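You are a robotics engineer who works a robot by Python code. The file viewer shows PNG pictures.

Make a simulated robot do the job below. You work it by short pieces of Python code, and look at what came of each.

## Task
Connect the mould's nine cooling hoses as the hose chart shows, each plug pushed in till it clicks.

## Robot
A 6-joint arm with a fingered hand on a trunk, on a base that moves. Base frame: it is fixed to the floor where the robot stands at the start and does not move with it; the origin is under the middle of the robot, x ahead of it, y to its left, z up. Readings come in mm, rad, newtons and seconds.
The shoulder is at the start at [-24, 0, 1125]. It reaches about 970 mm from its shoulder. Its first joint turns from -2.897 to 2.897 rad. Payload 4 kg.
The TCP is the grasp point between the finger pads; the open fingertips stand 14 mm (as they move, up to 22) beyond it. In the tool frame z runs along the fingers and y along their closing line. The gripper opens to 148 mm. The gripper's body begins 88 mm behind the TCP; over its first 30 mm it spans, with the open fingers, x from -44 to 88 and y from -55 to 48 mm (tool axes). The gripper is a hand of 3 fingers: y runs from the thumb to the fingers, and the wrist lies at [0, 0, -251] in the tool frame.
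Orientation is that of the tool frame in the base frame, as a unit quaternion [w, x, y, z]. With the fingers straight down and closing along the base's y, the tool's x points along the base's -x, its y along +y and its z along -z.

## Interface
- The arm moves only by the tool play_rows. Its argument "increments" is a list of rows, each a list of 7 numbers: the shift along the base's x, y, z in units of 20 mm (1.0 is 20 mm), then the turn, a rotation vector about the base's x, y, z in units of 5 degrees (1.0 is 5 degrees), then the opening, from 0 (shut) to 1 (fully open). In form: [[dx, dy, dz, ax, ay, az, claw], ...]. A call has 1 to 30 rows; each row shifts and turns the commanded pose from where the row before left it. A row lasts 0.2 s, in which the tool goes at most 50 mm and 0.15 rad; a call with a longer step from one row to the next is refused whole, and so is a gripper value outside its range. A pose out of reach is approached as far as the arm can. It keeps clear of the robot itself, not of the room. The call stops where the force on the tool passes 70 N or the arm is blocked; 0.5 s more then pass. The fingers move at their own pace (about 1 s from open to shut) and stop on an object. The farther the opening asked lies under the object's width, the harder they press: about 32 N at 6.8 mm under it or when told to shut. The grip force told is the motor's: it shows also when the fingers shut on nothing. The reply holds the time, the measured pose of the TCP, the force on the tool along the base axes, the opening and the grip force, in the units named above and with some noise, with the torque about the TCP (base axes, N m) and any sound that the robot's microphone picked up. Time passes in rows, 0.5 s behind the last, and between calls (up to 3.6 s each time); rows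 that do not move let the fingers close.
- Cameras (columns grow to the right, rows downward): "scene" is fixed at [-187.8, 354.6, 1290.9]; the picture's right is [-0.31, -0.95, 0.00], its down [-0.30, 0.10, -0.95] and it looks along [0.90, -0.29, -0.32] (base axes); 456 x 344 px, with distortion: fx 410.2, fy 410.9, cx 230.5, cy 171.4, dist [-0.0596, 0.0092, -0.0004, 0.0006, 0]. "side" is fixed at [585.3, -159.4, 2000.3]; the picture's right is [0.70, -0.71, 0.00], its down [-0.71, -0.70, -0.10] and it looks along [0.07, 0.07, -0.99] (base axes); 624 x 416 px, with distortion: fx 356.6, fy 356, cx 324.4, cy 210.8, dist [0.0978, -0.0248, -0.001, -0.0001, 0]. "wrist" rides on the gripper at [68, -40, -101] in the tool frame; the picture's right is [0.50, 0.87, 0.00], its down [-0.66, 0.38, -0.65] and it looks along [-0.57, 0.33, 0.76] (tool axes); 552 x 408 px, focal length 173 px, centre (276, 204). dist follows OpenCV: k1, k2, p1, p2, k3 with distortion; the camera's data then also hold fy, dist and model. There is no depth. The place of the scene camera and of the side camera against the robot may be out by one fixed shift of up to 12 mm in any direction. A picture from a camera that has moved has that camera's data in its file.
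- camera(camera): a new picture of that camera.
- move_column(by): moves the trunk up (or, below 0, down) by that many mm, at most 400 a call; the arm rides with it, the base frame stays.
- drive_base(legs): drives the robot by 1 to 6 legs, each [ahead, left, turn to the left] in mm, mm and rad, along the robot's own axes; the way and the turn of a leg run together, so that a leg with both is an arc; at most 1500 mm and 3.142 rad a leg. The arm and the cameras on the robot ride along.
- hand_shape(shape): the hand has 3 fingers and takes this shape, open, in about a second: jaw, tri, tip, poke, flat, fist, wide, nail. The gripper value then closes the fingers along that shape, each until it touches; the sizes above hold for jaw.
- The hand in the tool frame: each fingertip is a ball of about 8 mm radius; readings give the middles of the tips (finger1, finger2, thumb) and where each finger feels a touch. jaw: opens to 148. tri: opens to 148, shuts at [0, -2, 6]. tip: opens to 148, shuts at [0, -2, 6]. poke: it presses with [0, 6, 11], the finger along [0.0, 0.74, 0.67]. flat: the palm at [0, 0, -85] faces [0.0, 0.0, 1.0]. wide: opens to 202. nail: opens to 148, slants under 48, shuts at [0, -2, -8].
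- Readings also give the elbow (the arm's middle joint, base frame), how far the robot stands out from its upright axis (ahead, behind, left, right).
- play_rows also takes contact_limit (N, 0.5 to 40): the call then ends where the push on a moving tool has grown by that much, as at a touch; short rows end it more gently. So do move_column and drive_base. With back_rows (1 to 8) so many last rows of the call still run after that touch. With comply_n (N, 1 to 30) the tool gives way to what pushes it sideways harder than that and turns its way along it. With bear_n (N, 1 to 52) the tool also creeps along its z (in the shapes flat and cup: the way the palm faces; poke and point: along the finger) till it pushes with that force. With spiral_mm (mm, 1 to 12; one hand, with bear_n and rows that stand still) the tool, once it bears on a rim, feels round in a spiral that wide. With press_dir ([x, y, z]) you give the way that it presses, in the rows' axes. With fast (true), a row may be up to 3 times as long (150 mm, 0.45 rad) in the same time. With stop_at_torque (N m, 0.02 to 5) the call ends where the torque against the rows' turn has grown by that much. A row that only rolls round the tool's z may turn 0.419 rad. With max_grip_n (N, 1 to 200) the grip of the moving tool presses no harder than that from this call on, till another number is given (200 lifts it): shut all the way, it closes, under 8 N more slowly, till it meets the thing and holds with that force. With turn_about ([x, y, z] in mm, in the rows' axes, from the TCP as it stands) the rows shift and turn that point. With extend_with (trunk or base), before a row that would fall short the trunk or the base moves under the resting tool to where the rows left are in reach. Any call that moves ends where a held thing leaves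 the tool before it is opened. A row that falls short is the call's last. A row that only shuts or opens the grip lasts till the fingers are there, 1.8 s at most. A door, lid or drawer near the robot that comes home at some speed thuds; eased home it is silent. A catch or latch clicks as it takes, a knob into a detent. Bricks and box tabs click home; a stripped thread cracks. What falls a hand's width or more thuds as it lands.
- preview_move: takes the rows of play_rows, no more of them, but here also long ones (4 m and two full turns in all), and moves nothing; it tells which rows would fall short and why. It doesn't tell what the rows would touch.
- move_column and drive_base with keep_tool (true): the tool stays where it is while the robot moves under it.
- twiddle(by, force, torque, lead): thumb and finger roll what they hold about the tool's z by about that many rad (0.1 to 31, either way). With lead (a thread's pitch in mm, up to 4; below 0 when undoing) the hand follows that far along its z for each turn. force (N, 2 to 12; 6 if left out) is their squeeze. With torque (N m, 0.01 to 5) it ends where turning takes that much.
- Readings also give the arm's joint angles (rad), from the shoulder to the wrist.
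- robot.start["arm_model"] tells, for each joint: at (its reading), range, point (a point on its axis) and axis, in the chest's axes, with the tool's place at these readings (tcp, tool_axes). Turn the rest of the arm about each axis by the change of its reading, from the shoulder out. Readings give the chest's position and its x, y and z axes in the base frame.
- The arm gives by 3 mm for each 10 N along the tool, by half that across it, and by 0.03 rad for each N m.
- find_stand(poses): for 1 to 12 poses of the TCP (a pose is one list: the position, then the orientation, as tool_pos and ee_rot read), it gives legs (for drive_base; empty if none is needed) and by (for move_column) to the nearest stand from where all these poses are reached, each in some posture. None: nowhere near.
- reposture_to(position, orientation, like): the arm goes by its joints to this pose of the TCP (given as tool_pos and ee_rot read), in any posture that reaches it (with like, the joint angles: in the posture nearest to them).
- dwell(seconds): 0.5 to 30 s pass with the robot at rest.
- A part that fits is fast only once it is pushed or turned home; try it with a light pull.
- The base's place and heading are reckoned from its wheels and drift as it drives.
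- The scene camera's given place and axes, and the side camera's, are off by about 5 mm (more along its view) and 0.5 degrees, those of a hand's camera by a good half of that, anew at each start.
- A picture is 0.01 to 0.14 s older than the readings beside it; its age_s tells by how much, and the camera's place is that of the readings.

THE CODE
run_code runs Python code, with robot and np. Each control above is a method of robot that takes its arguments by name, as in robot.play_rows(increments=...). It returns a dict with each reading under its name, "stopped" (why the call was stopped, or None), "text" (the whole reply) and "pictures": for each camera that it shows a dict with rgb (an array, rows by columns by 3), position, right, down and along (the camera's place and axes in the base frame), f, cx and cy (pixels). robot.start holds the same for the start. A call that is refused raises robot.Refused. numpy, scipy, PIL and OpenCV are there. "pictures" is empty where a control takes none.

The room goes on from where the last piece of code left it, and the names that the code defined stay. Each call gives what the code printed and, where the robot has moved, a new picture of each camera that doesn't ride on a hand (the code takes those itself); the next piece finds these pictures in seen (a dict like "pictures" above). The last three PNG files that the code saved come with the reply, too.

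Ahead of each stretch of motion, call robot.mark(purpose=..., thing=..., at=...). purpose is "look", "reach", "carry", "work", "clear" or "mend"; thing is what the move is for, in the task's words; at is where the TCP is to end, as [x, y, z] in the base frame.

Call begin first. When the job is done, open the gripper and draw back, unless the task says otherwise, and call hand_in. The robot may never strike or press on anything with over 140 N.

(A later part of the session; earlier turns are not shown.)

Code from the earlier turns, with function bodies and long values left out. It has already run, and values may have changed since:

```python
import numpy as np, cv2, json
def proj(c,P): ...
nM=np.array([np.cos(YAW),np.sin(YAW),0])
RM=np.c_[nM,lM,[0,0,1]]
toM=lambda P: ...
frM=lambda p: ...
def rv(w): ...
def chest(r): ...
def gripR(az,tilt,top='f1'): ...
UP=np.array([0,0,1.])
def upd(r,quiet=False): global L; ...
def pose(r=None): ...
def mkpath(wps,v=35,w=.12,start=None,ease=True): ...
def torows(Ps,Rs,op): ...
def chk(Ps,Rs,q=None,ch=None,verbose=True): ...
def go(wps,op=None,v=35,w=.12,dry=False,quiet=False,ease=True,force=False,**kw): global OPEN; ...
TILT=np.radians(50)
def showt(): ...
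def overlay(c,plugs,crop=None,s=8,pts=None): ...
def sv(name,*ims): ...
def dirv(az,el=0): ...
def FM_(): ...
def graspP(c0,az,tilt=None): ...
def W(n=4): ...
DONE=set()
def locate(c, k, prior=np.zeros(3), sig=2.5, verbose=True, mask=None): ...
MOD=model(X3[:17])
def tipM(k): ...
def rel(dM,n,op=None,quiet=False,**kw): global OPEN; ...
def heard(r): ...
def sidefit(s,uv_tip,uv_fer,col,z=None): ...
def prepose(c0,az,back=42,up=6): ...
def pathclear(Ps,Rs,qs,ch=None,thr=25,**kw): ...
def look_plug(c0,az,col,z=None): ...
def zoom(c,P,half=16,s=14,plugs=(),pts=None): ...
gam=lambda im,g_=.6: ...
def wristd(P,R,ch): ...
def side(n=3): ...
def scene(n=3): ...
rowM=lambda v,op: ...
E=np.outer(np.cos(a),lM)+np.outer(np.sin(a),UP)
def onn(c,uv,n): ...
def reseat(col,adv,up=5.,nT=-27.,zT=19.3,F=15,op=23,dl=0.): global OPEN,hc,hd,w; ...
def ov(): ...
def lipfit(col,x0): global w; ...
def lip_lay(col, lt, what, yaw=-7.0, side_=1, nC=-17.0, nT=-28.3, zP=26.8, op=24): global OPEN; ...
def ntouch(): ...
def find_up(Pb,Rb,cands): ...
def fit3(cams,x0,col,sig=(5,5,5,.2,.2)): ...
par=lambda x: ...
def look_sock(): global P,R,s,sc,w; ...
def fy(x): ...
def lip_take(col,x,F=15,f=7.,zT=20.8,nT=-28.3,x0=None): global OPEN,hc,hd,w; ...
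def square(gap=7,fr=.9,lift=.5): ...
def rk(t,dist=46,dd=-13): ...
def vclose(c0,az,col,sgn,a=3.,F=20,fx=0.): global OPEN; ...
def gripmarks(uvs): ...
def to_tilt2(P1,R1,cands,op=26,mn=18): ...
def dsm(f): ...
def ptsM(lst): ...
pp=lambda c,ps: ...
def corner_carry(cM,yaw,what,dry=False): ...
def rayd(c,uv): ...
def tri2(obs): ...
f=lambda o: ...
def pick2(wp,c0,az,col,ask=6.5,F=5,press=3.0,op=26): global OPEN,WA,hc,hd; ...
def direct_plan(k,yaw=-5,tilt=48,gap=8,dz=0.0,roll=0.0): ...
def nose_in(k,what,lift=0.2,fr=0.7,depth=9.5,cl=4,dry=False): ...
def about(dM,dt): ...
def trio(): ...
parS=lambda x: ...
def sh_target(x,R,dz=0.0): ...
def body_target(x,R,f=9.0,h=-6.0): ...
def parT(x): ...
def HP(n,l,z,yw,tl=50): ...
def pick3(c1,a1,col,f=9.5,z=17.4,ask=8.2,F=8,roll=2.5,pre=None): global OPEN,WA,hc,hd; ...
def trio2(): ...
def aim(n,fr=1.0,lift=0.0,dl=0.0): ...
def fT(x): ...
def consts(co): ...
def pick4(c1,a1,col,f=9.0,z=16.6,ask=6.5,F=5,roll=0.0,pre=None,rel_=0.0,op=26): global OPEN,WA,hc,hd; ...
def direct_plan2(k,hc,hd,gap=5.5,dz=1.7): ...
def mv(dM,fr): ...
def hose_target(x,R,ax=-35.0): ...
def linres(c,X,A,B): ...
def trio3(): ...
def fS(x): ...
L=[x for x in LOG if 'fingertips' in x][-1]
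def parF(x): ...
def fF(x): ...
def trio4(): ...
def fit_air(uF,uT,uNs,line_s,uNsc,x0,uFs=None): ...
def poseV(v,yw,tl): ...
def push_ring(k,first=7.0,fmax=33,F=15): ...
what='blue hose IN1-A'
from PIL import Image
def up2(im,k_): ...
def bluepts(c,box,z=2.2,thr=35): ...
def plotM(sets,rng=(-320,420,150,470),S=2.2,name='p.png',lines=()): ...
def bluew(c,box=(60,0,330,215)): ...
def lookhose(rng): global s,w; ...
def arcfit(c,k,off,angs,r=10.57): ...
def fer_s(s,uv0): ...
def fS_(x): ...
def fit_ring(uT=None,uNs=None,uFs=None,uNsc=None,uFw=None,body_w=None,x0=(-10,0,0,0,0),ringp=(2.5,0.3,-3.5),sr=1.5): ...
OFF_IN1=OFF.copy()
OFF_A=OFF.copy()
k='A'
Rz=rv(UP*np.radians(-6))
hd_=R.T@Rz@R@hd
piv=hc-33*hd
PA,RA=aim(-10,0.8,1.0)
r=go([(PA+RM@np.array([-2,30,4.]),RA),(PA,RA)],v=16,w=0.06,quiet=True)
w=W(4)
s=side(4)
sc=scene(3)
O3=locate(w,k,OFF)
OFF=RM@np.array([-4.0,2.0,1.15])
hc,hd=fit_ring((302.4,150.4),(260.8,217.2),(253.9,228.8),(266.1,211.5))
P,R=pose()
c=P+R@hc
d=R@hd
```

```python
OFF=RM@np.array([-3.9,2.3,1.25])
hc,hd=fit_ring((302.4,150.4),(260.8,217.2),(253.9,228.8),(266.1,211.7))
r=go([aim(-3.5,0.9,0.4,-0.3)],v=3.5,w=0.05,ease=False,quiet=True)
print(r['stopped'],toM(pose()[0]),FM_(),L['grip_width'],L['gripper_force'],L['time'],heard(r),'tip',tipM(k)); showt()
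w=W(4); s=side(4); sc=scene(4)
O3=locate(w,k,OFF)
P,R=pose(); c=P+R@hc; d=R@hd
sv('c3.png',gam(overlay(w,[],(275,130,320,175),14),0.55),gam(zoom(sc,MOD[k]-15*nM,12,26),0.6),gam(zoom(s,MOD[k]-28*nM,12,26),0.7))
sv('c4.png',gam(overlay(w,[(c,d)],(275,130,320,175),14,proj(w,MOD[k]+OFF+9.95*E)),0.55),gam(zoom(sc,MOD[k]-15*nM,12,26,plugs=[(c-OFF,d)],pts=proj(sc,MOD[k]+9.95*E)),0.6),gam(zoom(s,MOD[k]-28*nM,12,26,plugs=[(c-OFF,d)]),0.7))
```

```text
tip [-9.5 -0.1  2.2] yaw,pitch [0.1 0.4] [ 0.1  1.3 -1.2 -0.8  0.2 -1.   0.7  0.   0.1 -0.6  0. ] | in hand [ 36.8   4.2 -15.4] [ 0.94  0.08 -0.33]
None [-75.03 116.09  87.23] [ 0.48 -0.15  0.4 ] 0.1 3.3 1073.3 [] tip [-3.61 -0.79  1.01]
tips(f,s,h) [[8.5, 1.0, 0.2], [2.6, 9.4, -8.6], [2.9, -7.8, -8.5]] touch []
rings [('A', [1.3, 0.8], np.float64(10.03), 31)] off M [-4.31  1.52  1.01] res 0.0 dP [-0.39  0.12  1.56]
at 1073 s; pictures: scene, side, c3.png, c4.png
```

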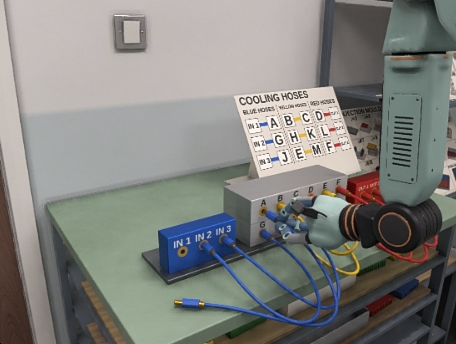

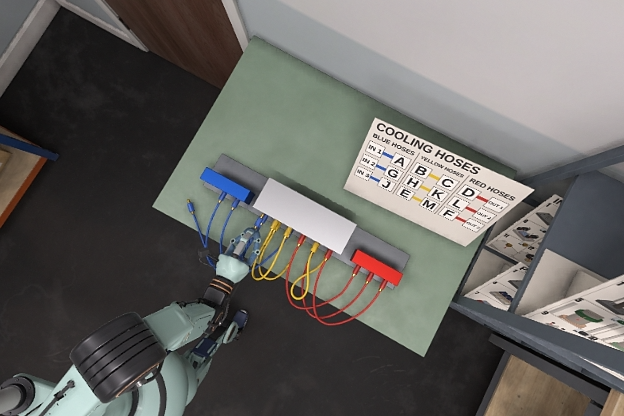

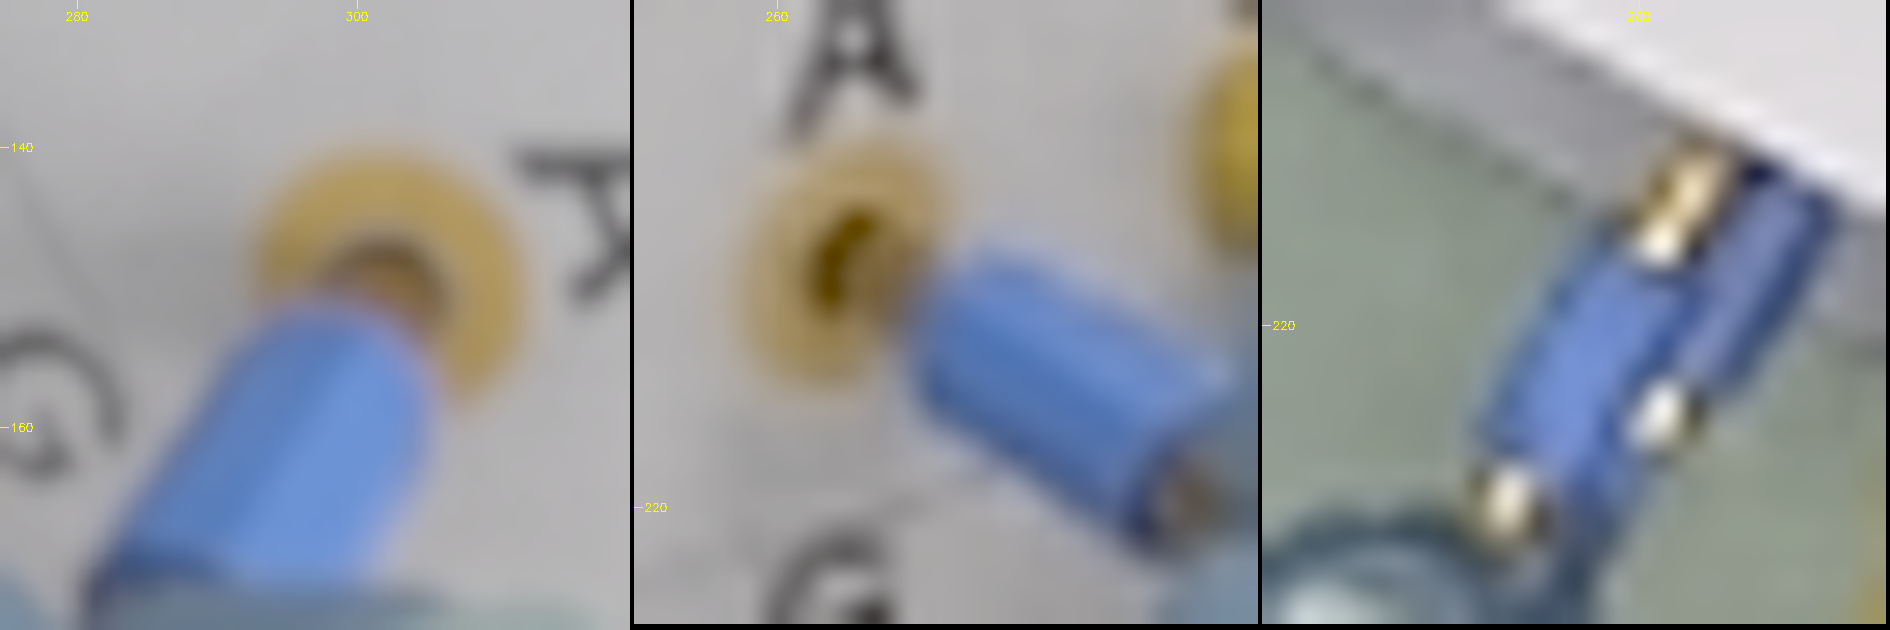

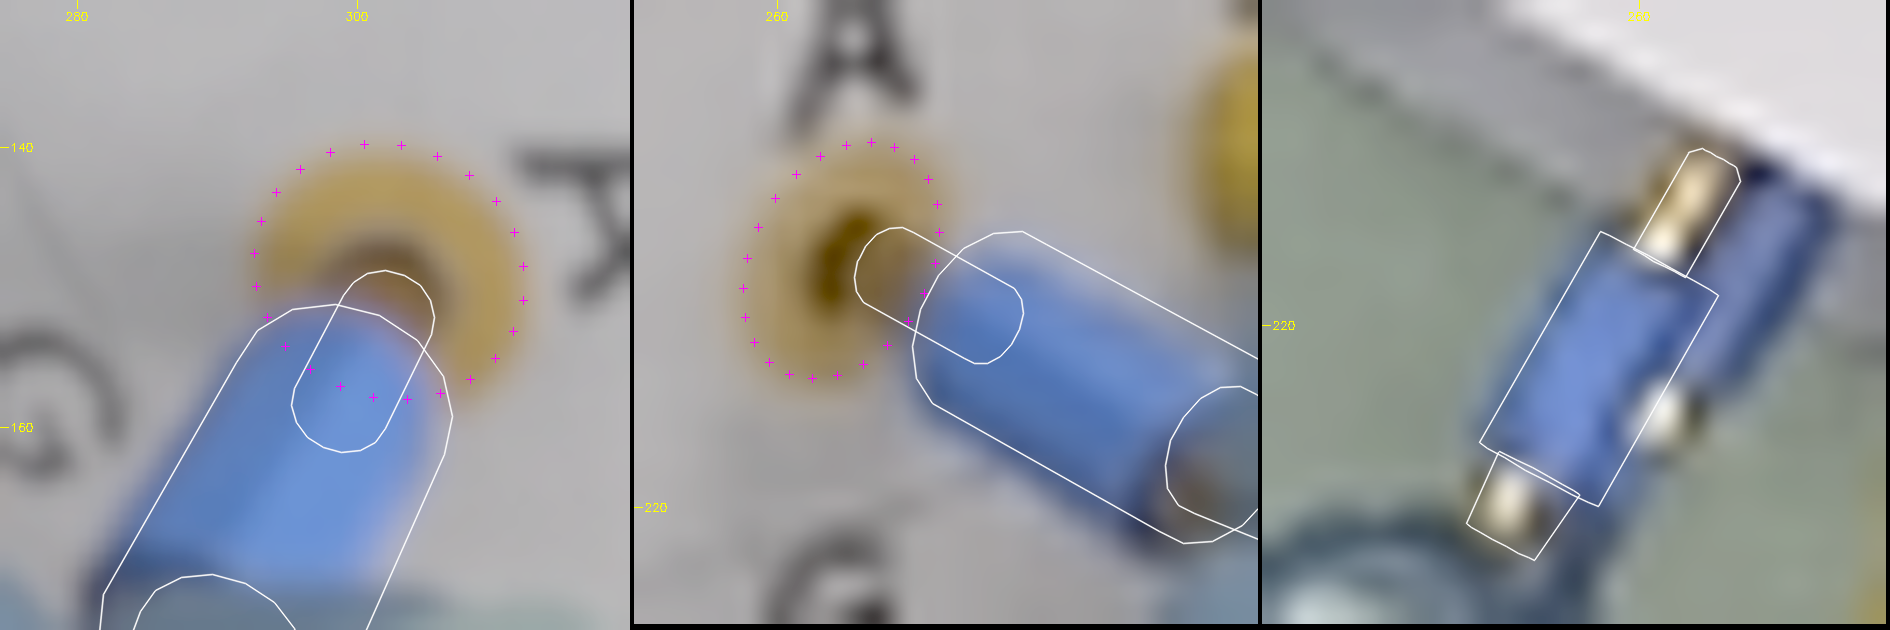

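```python
robot.mark(purpose='work',thing=what,at=(pose()[0]+22*nM).tolist())
r=rel([17.5,0,0],7,quiet=True,contact_limit=7)
print(r['stopped'],toM(pose()[0]),FM_(),L['grip_width'],L['gripper_force'],L['time'],heard(r),'tip',tipM(k)); showt()
w=W(3); s=side(3); sc=scene(3)
sv('c3.png',gam(overlay(w,[],(265,130,320,195),10),0.55),gam(zoom(sc,MOD[k]-20*nM,14,22),0.6),gam(zoom(s,MOD[k]-28*nM,12,26),0.7))
```

```text
stopped in row 7: the force on the tool changed by as much as was asked; the commanded pose now lies on the row's line, as far along as the tool got [-63.23 117.08  88.33] [-3.53  0.77 -1.  ] 0.1 7.6 1075.4 [] tip [ 8.18 -0.01  1.97]
tips(f,s,h) [[7.6, -0.1, 1.2], [2.2, 8.0, -7.3], [3.1, -7.2, -7.2]] touch []
at 1075 s; pictures: scene, side, c3.png
```

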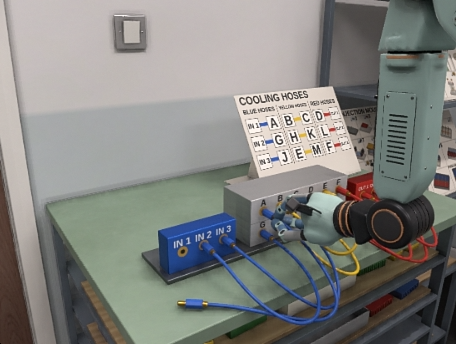

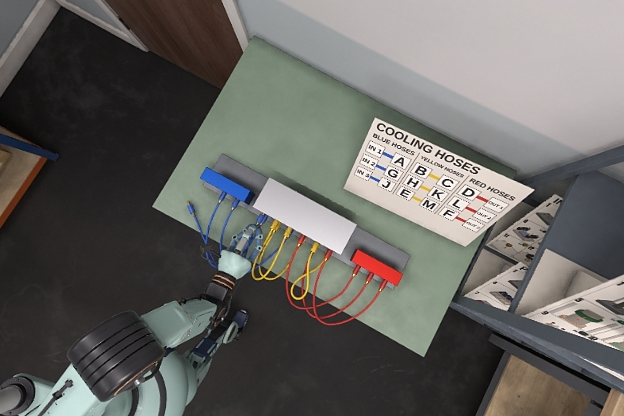

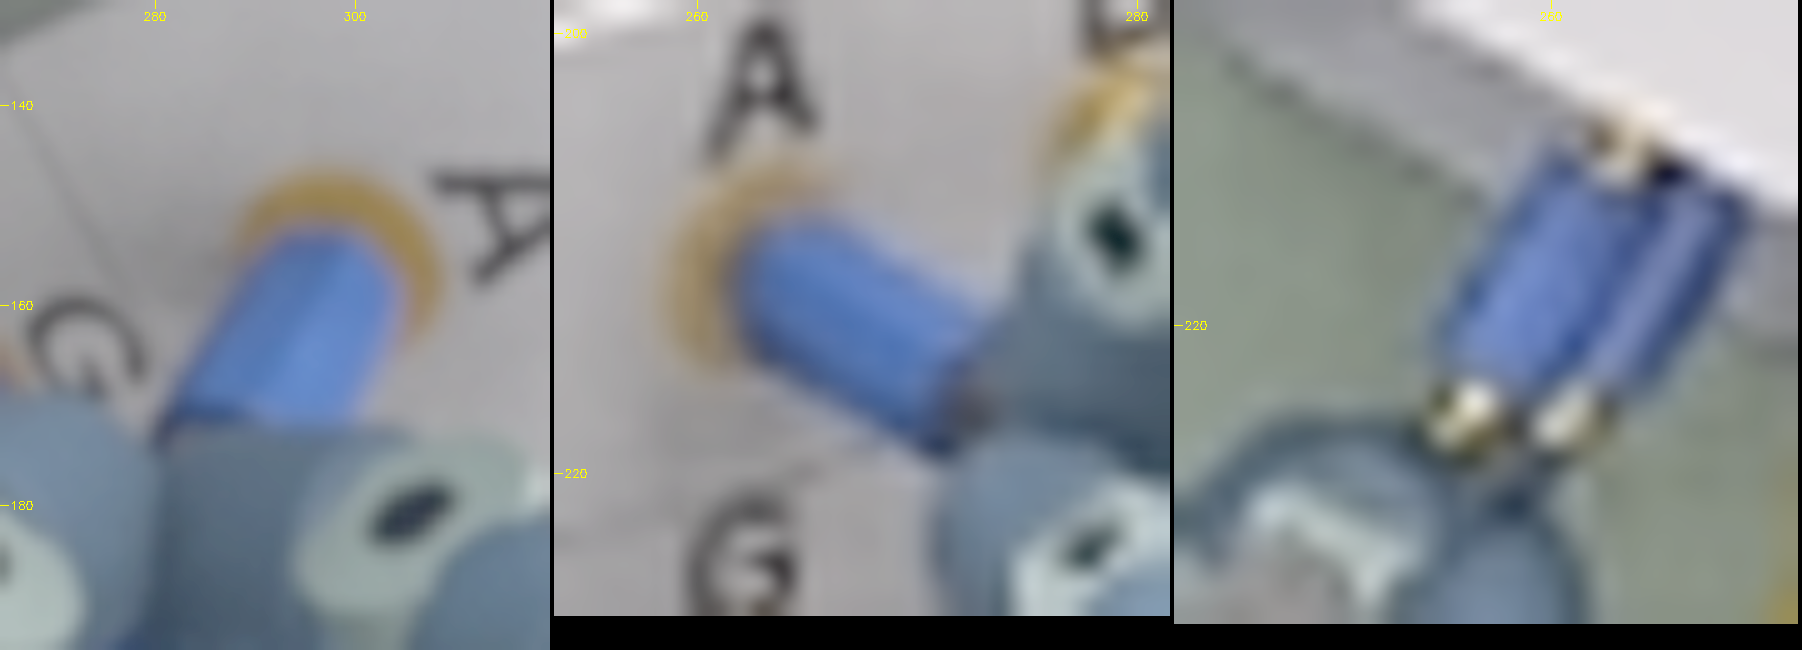

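```python
snap=push_ring(k,first=6.0)
print(snap)
w=W(3); s=side(3); sc=scene(3)
sv('c3.png',gam(overlay(w,[],(265,130,320,195),10),0.55),gam(zoom(sc,MOD[k]-20*nM,14,22),0.6),gam(zoom(s,MOD[k]-28*nM,12,26),0.7))
```

```text
0 tip [11.6  0.6  2.5] F [-10.8   0.   -0.1] grip 14.5 0.1 [] 
tips(f,s,h) [[6.4, 1.4, 0.3], [2.2, 8.0, -7.3], [3.1, -7.2, -7.2]] touch []
1 tip [15.5 -0.6  0.7] F [-8.8  0.5  0.4] grip 14.9 0.1 ['heard: snap'] 
tips(f,s,h) [[5.1, -0.2, -0.2], [2.2, 7.5, -8.4], [3.1, -7.2, -7.2]] touch []
True
at 1077 s; pictures: scene, side, c3.png
```

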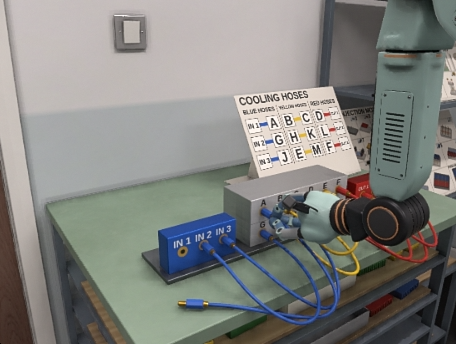

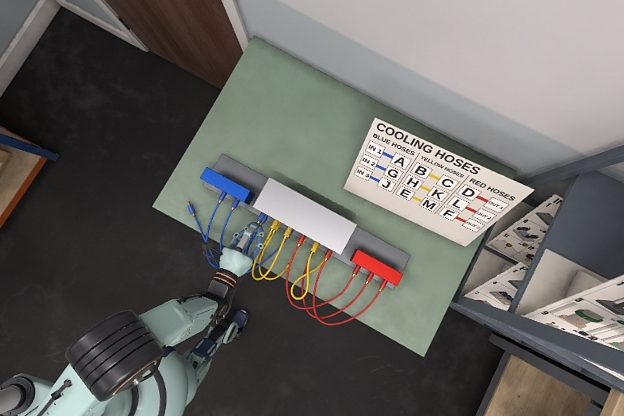

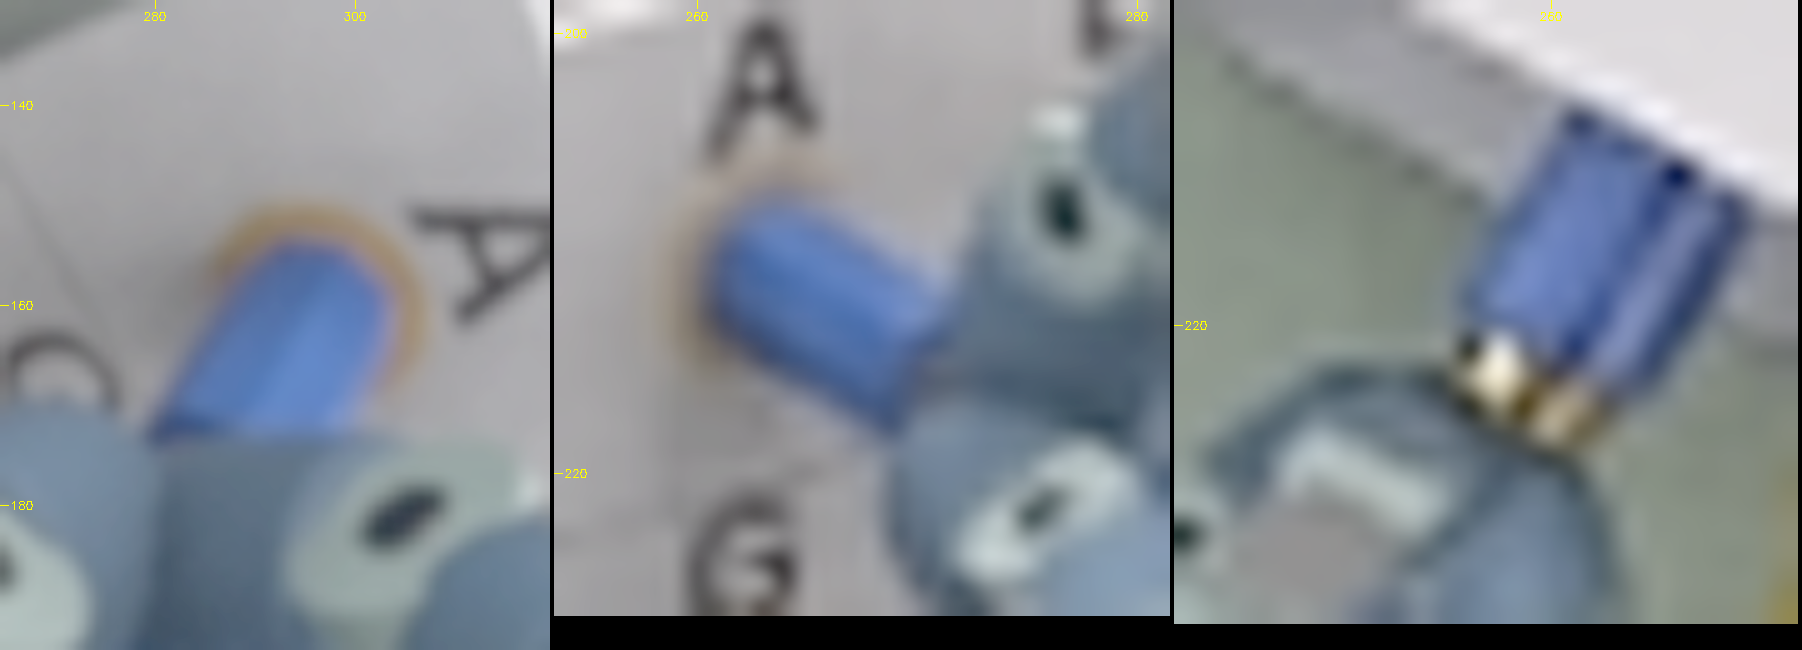

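```python
r=rel([-8.0,0,-0.5],3,quiet=True)
print(r['stopped'],toM(pose()[0]),FM_(),L['grip_width'],L['gripper_force'],L['time'],heard(r),'tip',tipM(k)); showt()
w=W(3); s=side(3); sc=scene(3)
sv('c3.png',gam(overlay(w,[],(265,130,320,195),10),0.55),gam(zoom(sc,MOD[k]-20*nM,14,22),0.6),gam(zoom(s,MOD[k]-28*nM,12,26),0.7))
Image.fromarray(up2(gam(s['rgb'])[160:300,140:300],6)).save('a_side.png')
```

```text
None [-57.02 116.86  86.93] [-0.28 -0.23  2.2 ] 0.1 7.1 1078.1 [] tip [14.38 -0.11  0.34]
tips(f,s,h) [[5.9, 0.0, -0.9], [2.2, 7.5, -8.4], [3.1, -7.2, -7.2]] touch []
at 1078 s; pictures: scene, side, c3.png, a_side.png
```

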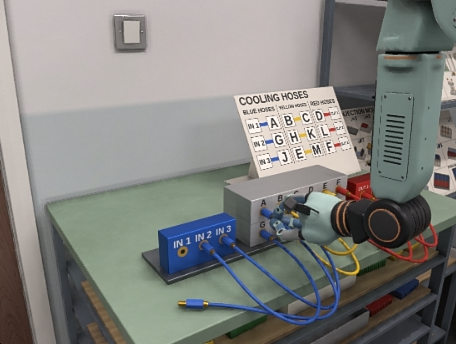

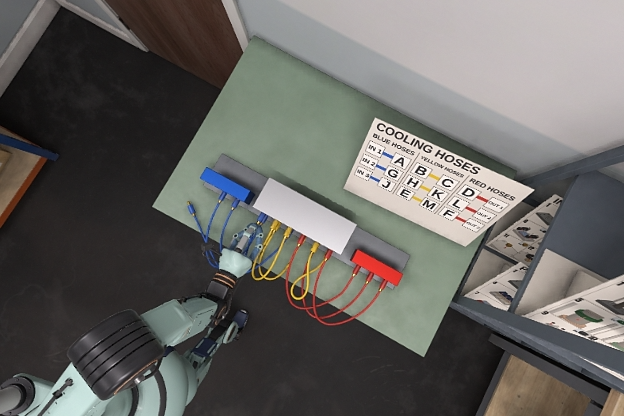

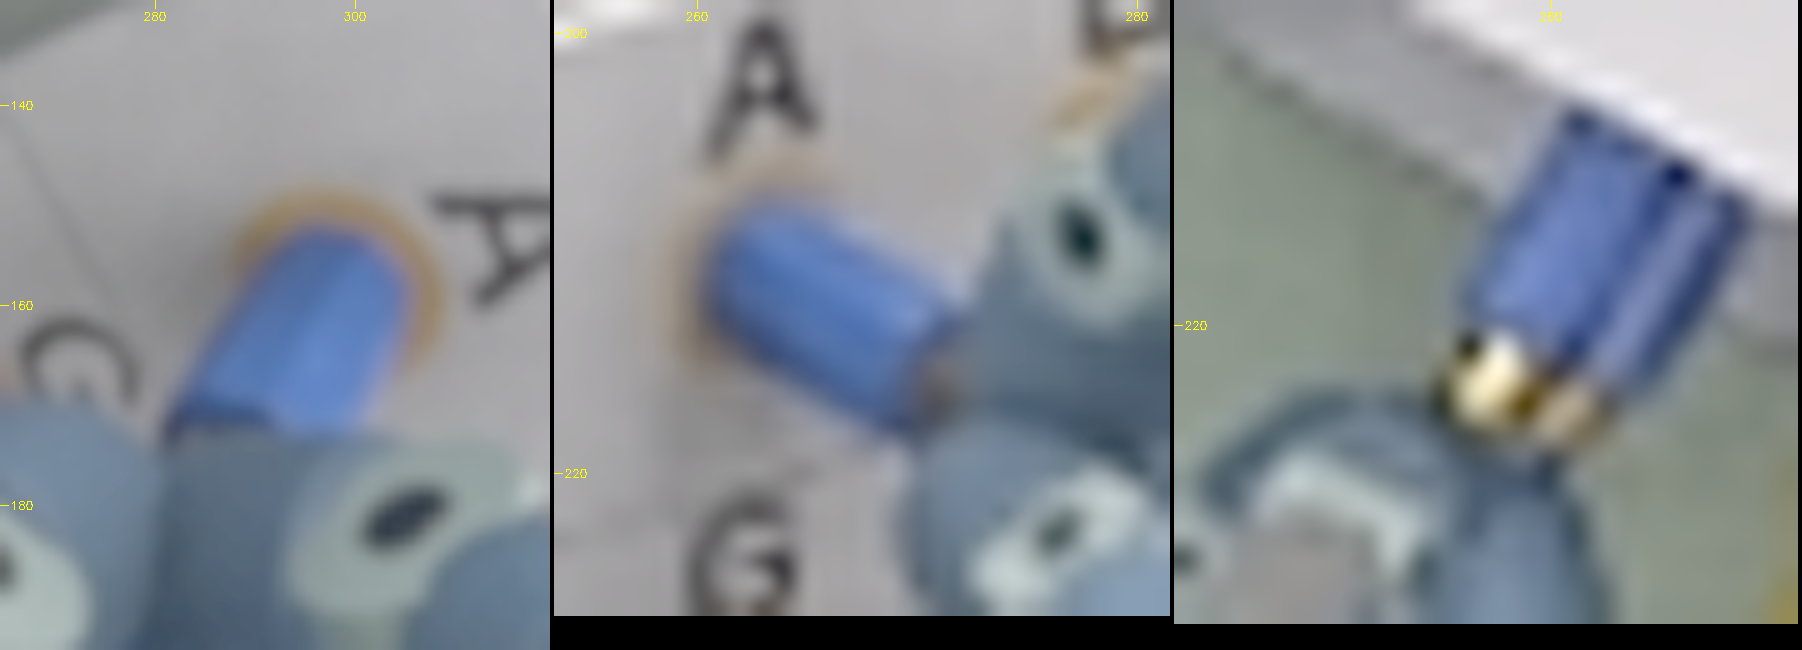

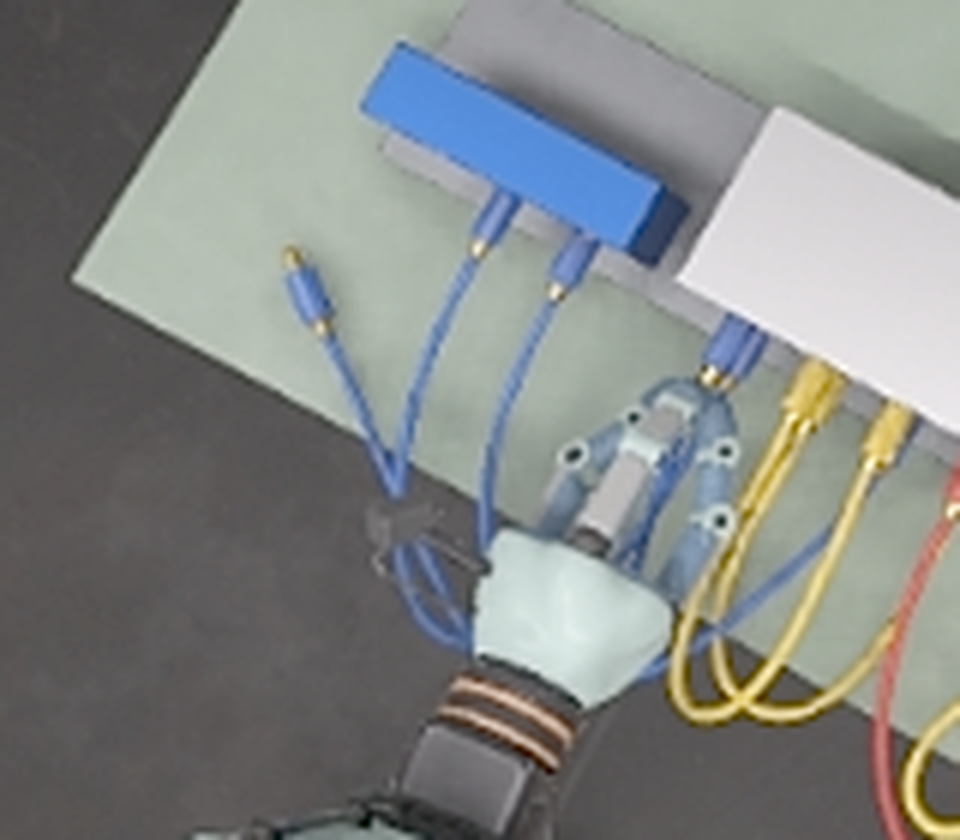

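```python
r=rel([-7.0,0,0],3,quiet=True)
print(r['stopped'],toM(pose()[0]),FM_(),L['grip_width'],L['gripper_force'],L['time'],heard(r),'tip',tipM(k)); showt()
w=W(3); s=side(4); sc=scene(3)
sv('c3.png',gam(overlay(w,[],(265,130,320,195),10),0.55),gam(zoom(sc,MOD[k]-20*nM,14,22),0.6),gam(zoom(s,MOD[k]-28*nM,12,26),0.7))
fL=sidefit(s,(140+291/6-0.5,160+250/6-0.5),(140+323/6-0.5,160+327/6-0.5),'B')
Image.fromarray(up2(gam(sc['rgb'])[220:344,160:360],5)).save('a_scene.png')
```

```text
None [-61.93 116.89  86.83] [ 9.09 -0.37  1.2 ] 0.1 15.0 1078.9 [] tip [9.49 0.06 0.4 ]
tips(f,s,h) [[5.9, 0.0, -0.9], [2.2, 7.5, -8.4], [3.1, -7.2, -7.2]] touch []
side fit M [-98.1  331.72   7.6 ] dir 55.7 err 0.30
at 1079 s; pictures: scene, side, c3.png, a_scene.png
```

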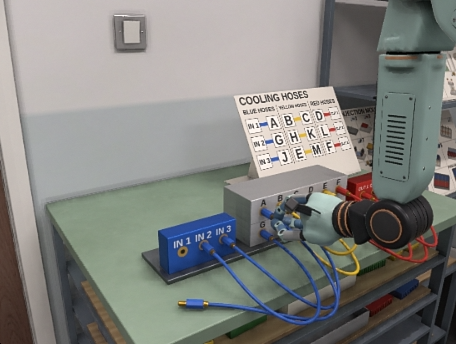

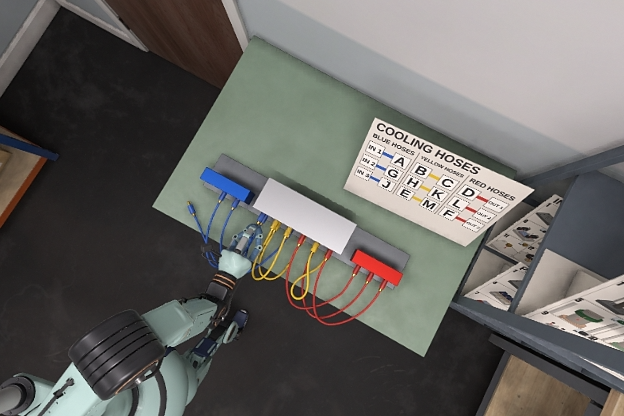

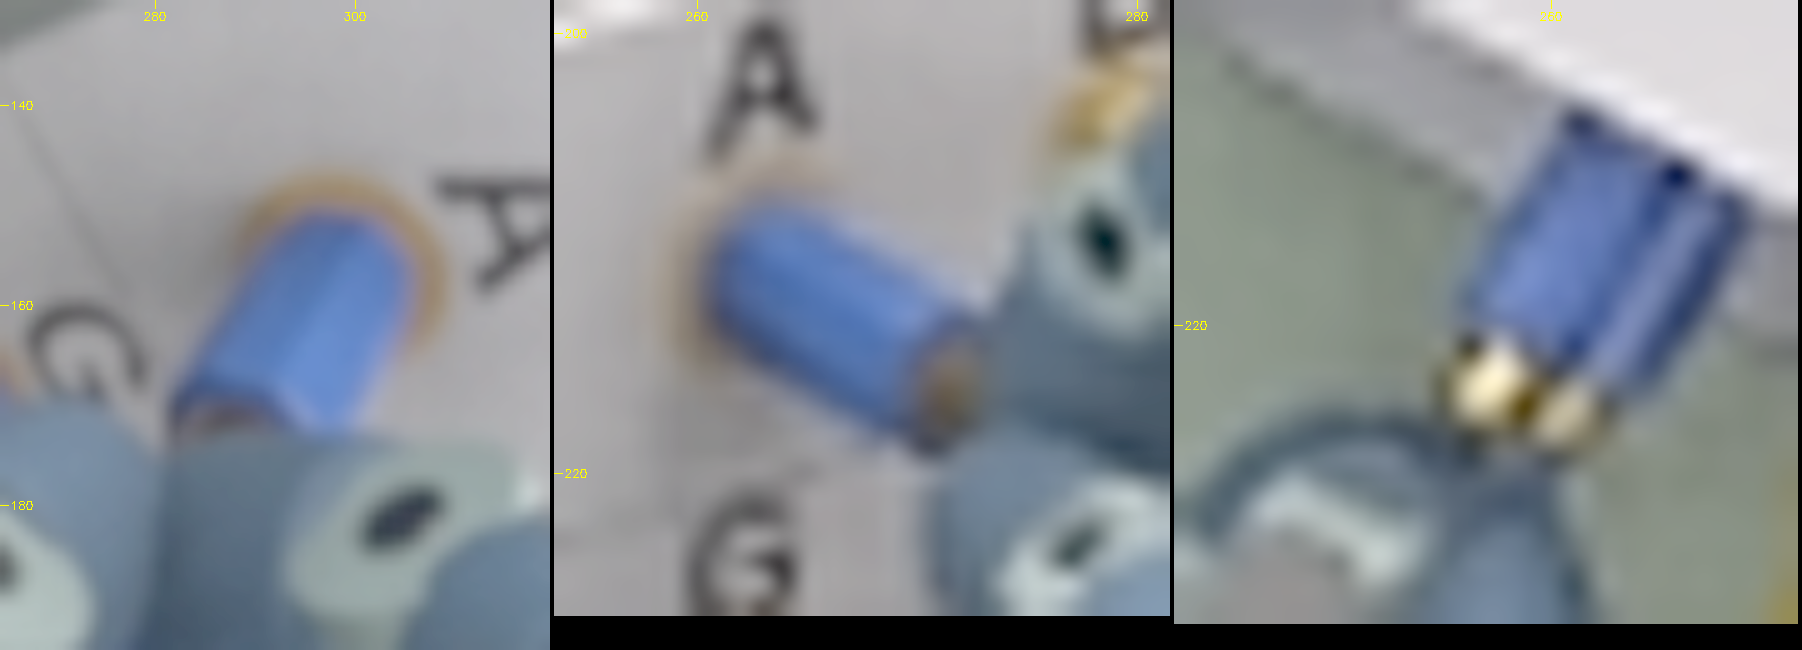

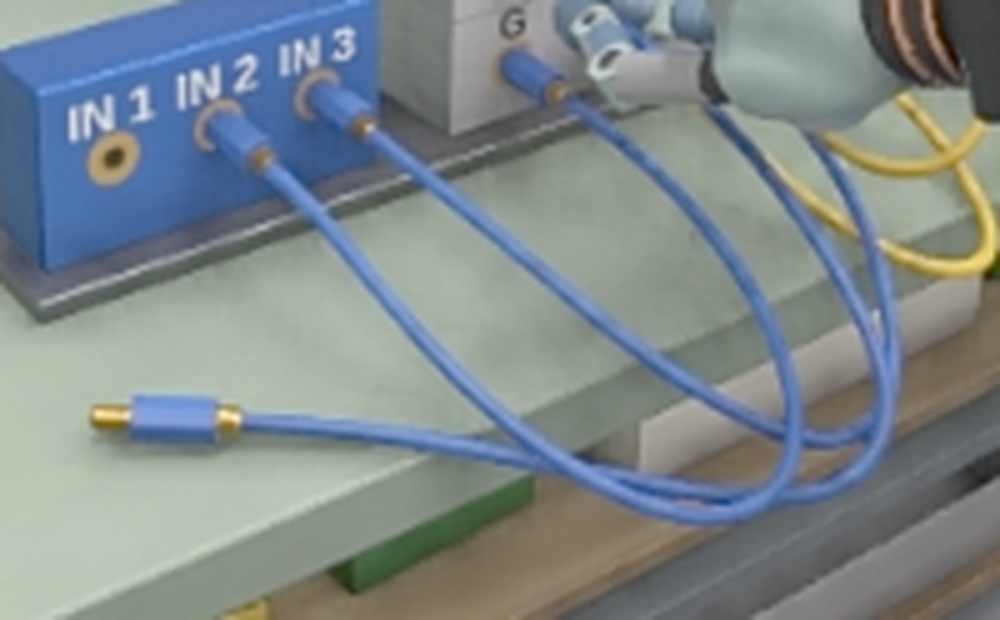

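```python
DONE.append('A') if isinstance(DONE,list) else DONE.add('A')
k='IN1'; OFF=OFF_IN1.copy()
c0,a0=fL; c0=c0+RM@np.array([-4,2,0])
P,R=pose(); m=toM(P)
Pp,Rp=prepose(c0,a0-np.radians(8),back=36,up=12); print(toM(Pp))
OPEN=28/148
robot.mark(purpose='clear',thing=what,at=frM(np.array([-80,122,128.])).tolist())
st=(P+RM@np.array([0.5,0,1.]),R)
w1=[HP(m[0]-5,m[1],m[2]+14,4,68),HP(-78,124,128,7,62)]
w2=[HP(-100,215,116,27,54),(Pp+RM@np.array([-4,-14,22.]),gripR(a0-np.radians(11),TILT)),(Pp,Rp)]
Ps,Rs=mkpath(w1+w2,22,0.11,start=st,ease=True); ok,qs=chk(Ps,Rs,verbose=True); pathclear(Ps,Rs,qs,r=22,thr=25); print([round(wristd(p,r_,chest(L))) for p,r_ in zip(Ps,Rs)]); print([toM(p).round(0).tolist() for p in Ps])
```

```text
[-124.35  309.24   53.34]
rows 14 ikerr 0.0001 margin 0.17 maxstep 0.14 minJ6 0.83 qend [ 0.3   0.68  2.3  -1.04 -0.84  1.16]
clear {'plugB': (21.4, 'sph11', 'row0'), 'plugA': (11.0, 'sph0', 'row0')}
[355, 348, 339, 333, 333, 333, 334, 336, 338, 336, 335, 338, 350, 359, 364]
[[-61.0, 117.0, 88.0], [-65.0, 117.0, 96.0], [-71.0, 119.0, 112.0], [-79.0, 125.0, 128.0], [-86.0, 142.0, 127.0], [-90.0, 163.0, 124.0], [-94.0, 184.0, 121.0], [-97.0, 205.0, 118.0], [-104.0, 225.0, 113.0], [-112.0, 244.0, 107.0], [-121.0, 262.0, 99.0], [-127.0, 279.0, 89.0], [-128.0, 296.0, 75.0], [-126.0, 305.0, 61.0], [-124.0, 309.0, 53.0]]
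at 1079 s; pictures: none, as the robot has not moved
```

```python
rows=torows(Ps,Rs,OPEN)
r=upd(robot.play_rows(increments=[rowM([1.5,0,0.3],OPEN),rowM([0,0,0.7],OPEN)]+rows[:3]),True)
print(r['stopped'],toM(pose()[0]),FM_(),L['grip_width'],heard(r))
robot.mark(purpose='reach',thing=what,at=graspP(c0,a0)[0].tolist())
r=go(w2,v=22,w=0.11,quiet=True)
print(r['stopped'],toM(pose()[0]),FM_(),L['grip_width'],L['joint angles'],heard(r)); showt()
s=side(4); sc=scene(3)
c1,a1,im,w=look_plug(c0,a0,'B')
sv('a1.png',gam(im))
Image.fromarray(up2(gam(w['rgb']),1.6)).save('a_w.png')
Image.fromarray(up2(gam(s['rgb'])[160:300,140:300],6)).save('a_side.png')
```

```text
None [-81.05 123.79 128.43] [ 0.17 -0.47 -0.4 ] 28.6 []
None [-124.09  310.64   51.83] [-0.49  0.46 -0.7 ] 28.5 [0.293, 0.684, 0.0, 2.293, -1.052, -0.836, 1.175] []
tips(f,s,h) [[19.3, 0.0, 12.7], [-3.1, 19.1, -13.2], [-3.0, -18.9, -11.9]] touch []
wrist fit M [-103.28  334.26    7.6 ] dir 52.2 moved [-1.2  0.5  0. ] err 0.110 dP [-2.94 -1.81  1.74]
at 1083 s; pictures: scene, side, a1.png, a_w.png, a_side.png
```

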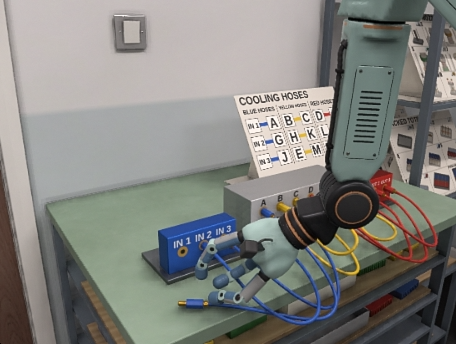

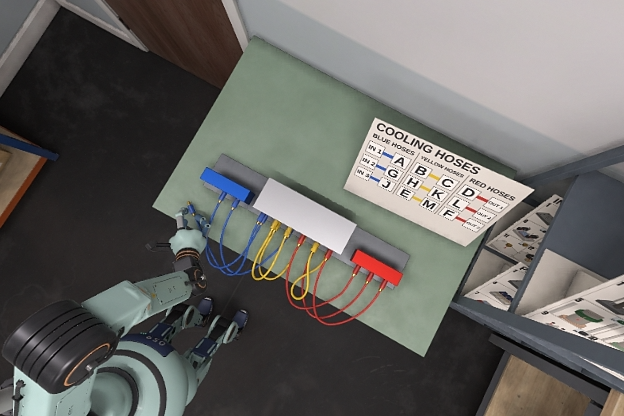

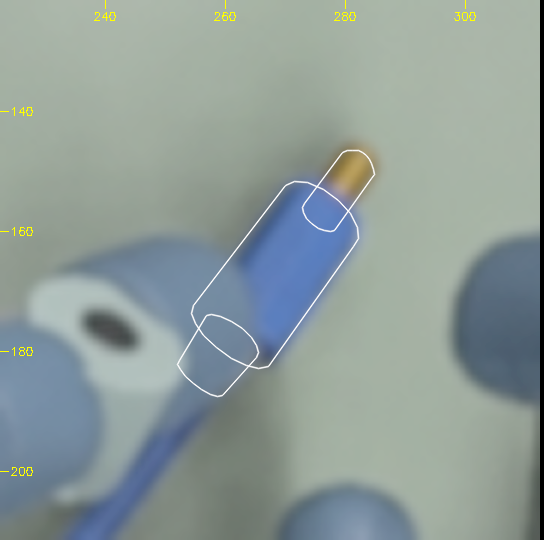

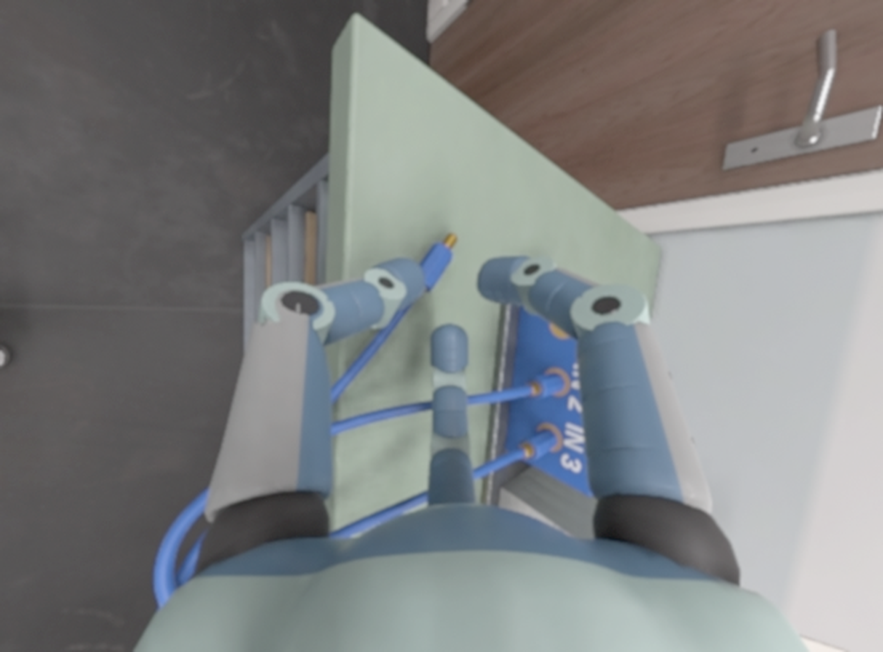

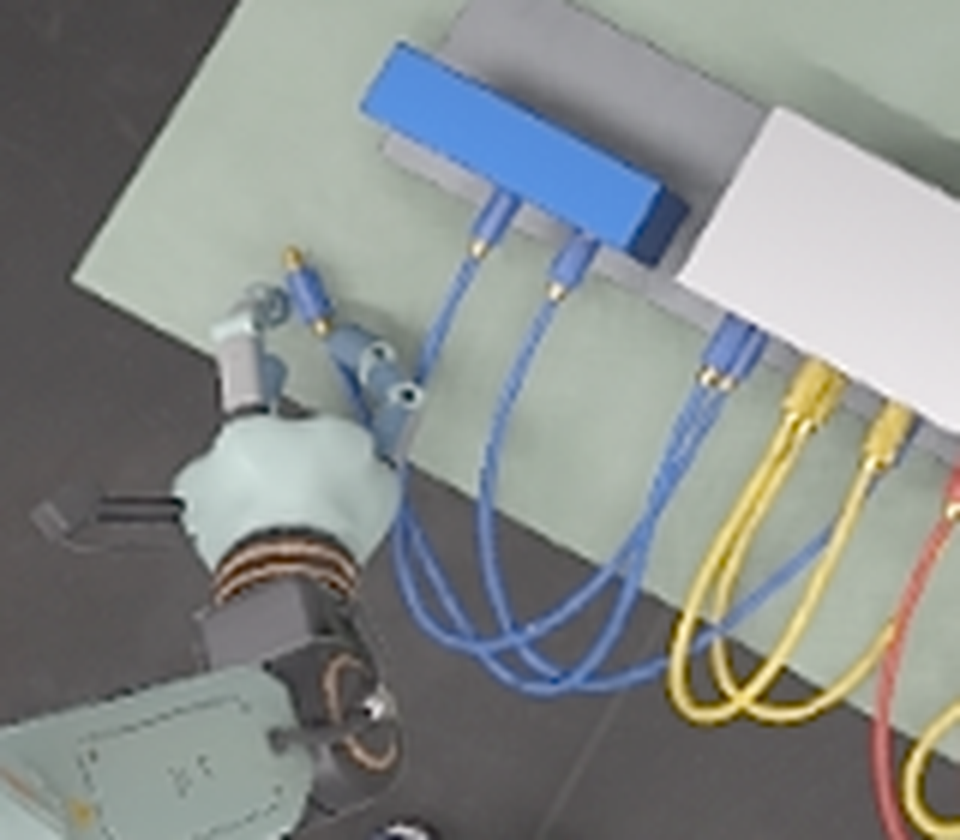

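```python
a1=a1+np.radians(1.5)
im=pick4(c1,a1,'B',f=9.5,rel_=-5,z=16.4,pre=[(np.array(c1)-16*dirv(a1)+np.array([0,0,24.]),gripR(a1-np.radians(5),TILT))])
w=WA
sv('a1.png',gam(im))
Image.fromarray(up2(gam(w['rgb']),1.6)).save('a_w.png')
wp=direct_plan2(k,hc,hd); print([toM(p).round(1) for p,_ in wp])
Ps,Rs,qs=go(wp,v=11,w=0.13,ease=False,dry=True); pathclear(Ps,Rs,qs,r=14,thr=25); print(L['time'])
```

```text
down [-1.  -0.6  4.2] [0.3 0.2 3.6]
tips(f,s,h) [[17.8, 0.1, 11.9], [-2.3, 18.8, -11.3], [-2.3, -16.5, -10.4]] touch [None, None, [1.3, -15.5, -20.6]]
grip 5.2 13.2 [-2.4 -0.2  5.6] None tcp z 18.3
tips(f,s,h) [[8.7, 0.4, 5.2], [1.0, 14.9, -8.9], [-0.6, -12.4, -9.6]] touch [[13.7, -0.2, -0.9], [0.2, 9.0, -8.9], [1.2, -7.7, -14.0]]
in hand [12.66 -1.06 -9.49] yaw,pitch [-6.78 -2.46] tip [ 39.95  -4.3  -10.67] alts [(0.174, -2.5)] res [-0.73 -2.17]
[array([-111.5,  325.4,   24.3]), array([-102.4,  315.8,   43.8]), array([-59.4, 305.2,  58.3]), array([-50.4, 304.1,  59.3])]
rows 10 ikerr 0.0001 margin 0.17 maxstep 0.19 minJ6 0.80 qend [-0.14  0.7   2.24  0.47 -0.8   0.96]
clear {'table': (1.4, 'sph21', 'row0'), 'plugIN2': (21.8, 'sph11', 'row10')}
1086.6
at 1087 s; pictures: scene, side, a1.png, a_w.png
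```

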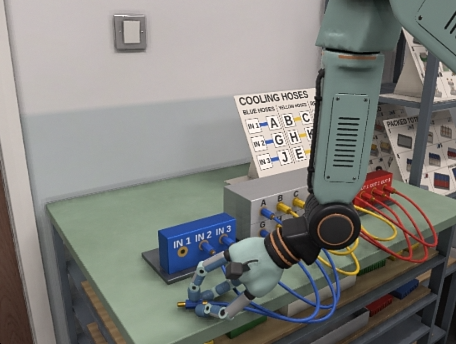

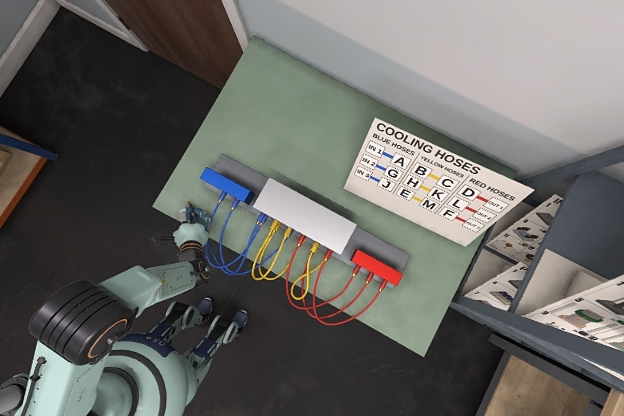

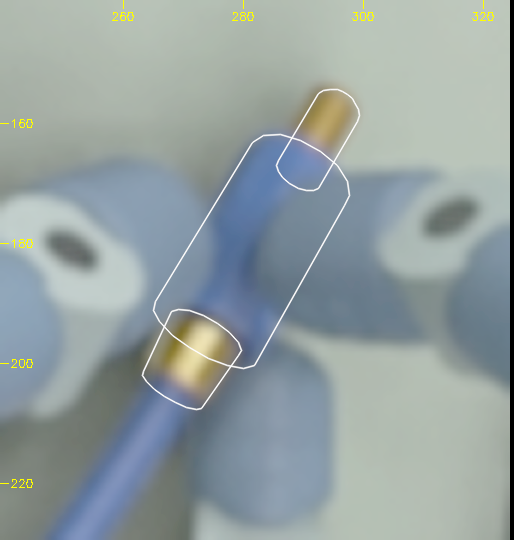

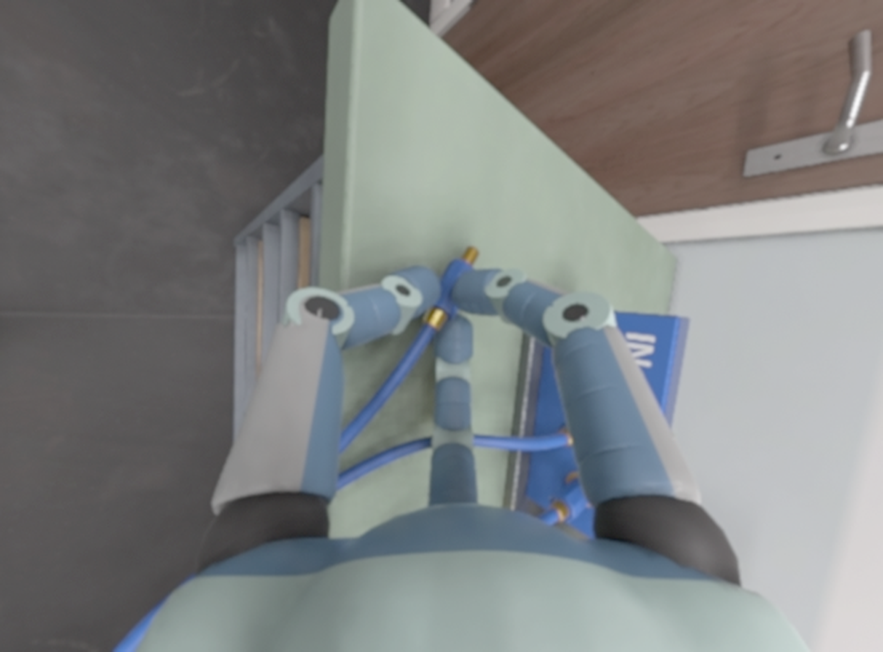

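```python
wp=direct_plan2(k,hc,hd,gap=5.5,dz=2.2)
robot.mark(purpose='carry',thing=what,at=wp[-1][0].tolist())
r=go(wp,v=11.5,w=0.135,ease=False,quiet=True)
print(r['stopped'],toM(pose()[0]),FM_(),L['grip_width'],L['gripper_force'],L['time'],heard(r)); showt()
w=W(2); s=side(2); sc=scene(2)
OFFn=locate(w,k,OFF); print(OFFn@RM,'tip',tipM(k))
sv('c1.png',gam(overlay(w,[],(250,145,320,220),10),0.55),gam(zoom(sc,MOD[k]-24*nM,11,24),0.6),gam(zoom(s,MOD[k]-30*nM,12,26),0.7))
Image.fromarray(up2(gam(w['rgb']),1.6)).save('a_w.png')
```

```text
STOPPED stopped in row 10: the held thing left the tool; the commanded pose is now the measured one
stopped in row 10: the held thing left the tool; the commanded pose is now the measured one [-47.28 303.99  57.83] [ 0.04 -0.22  0.1 ] 8.9 3.5 1089.5 []
tips(f,s,h) [[7.8, -0.8, 4.3], [-0.3, 7.3, -6.3], [1.4, -9.5, -7.2]] touch []
rings [('IN1', [2.2, 3.0], np.float64(10.55), 29)] off M [-3.96  1.59  2.27] res 0.0 dP [-0.66 -1.17  1.84]
[-3.96  1.59  2.27] tip [-2.37 -0.13  0.04]
at 1090 s; pictures: scene, side, c1.png, a_w.png
```

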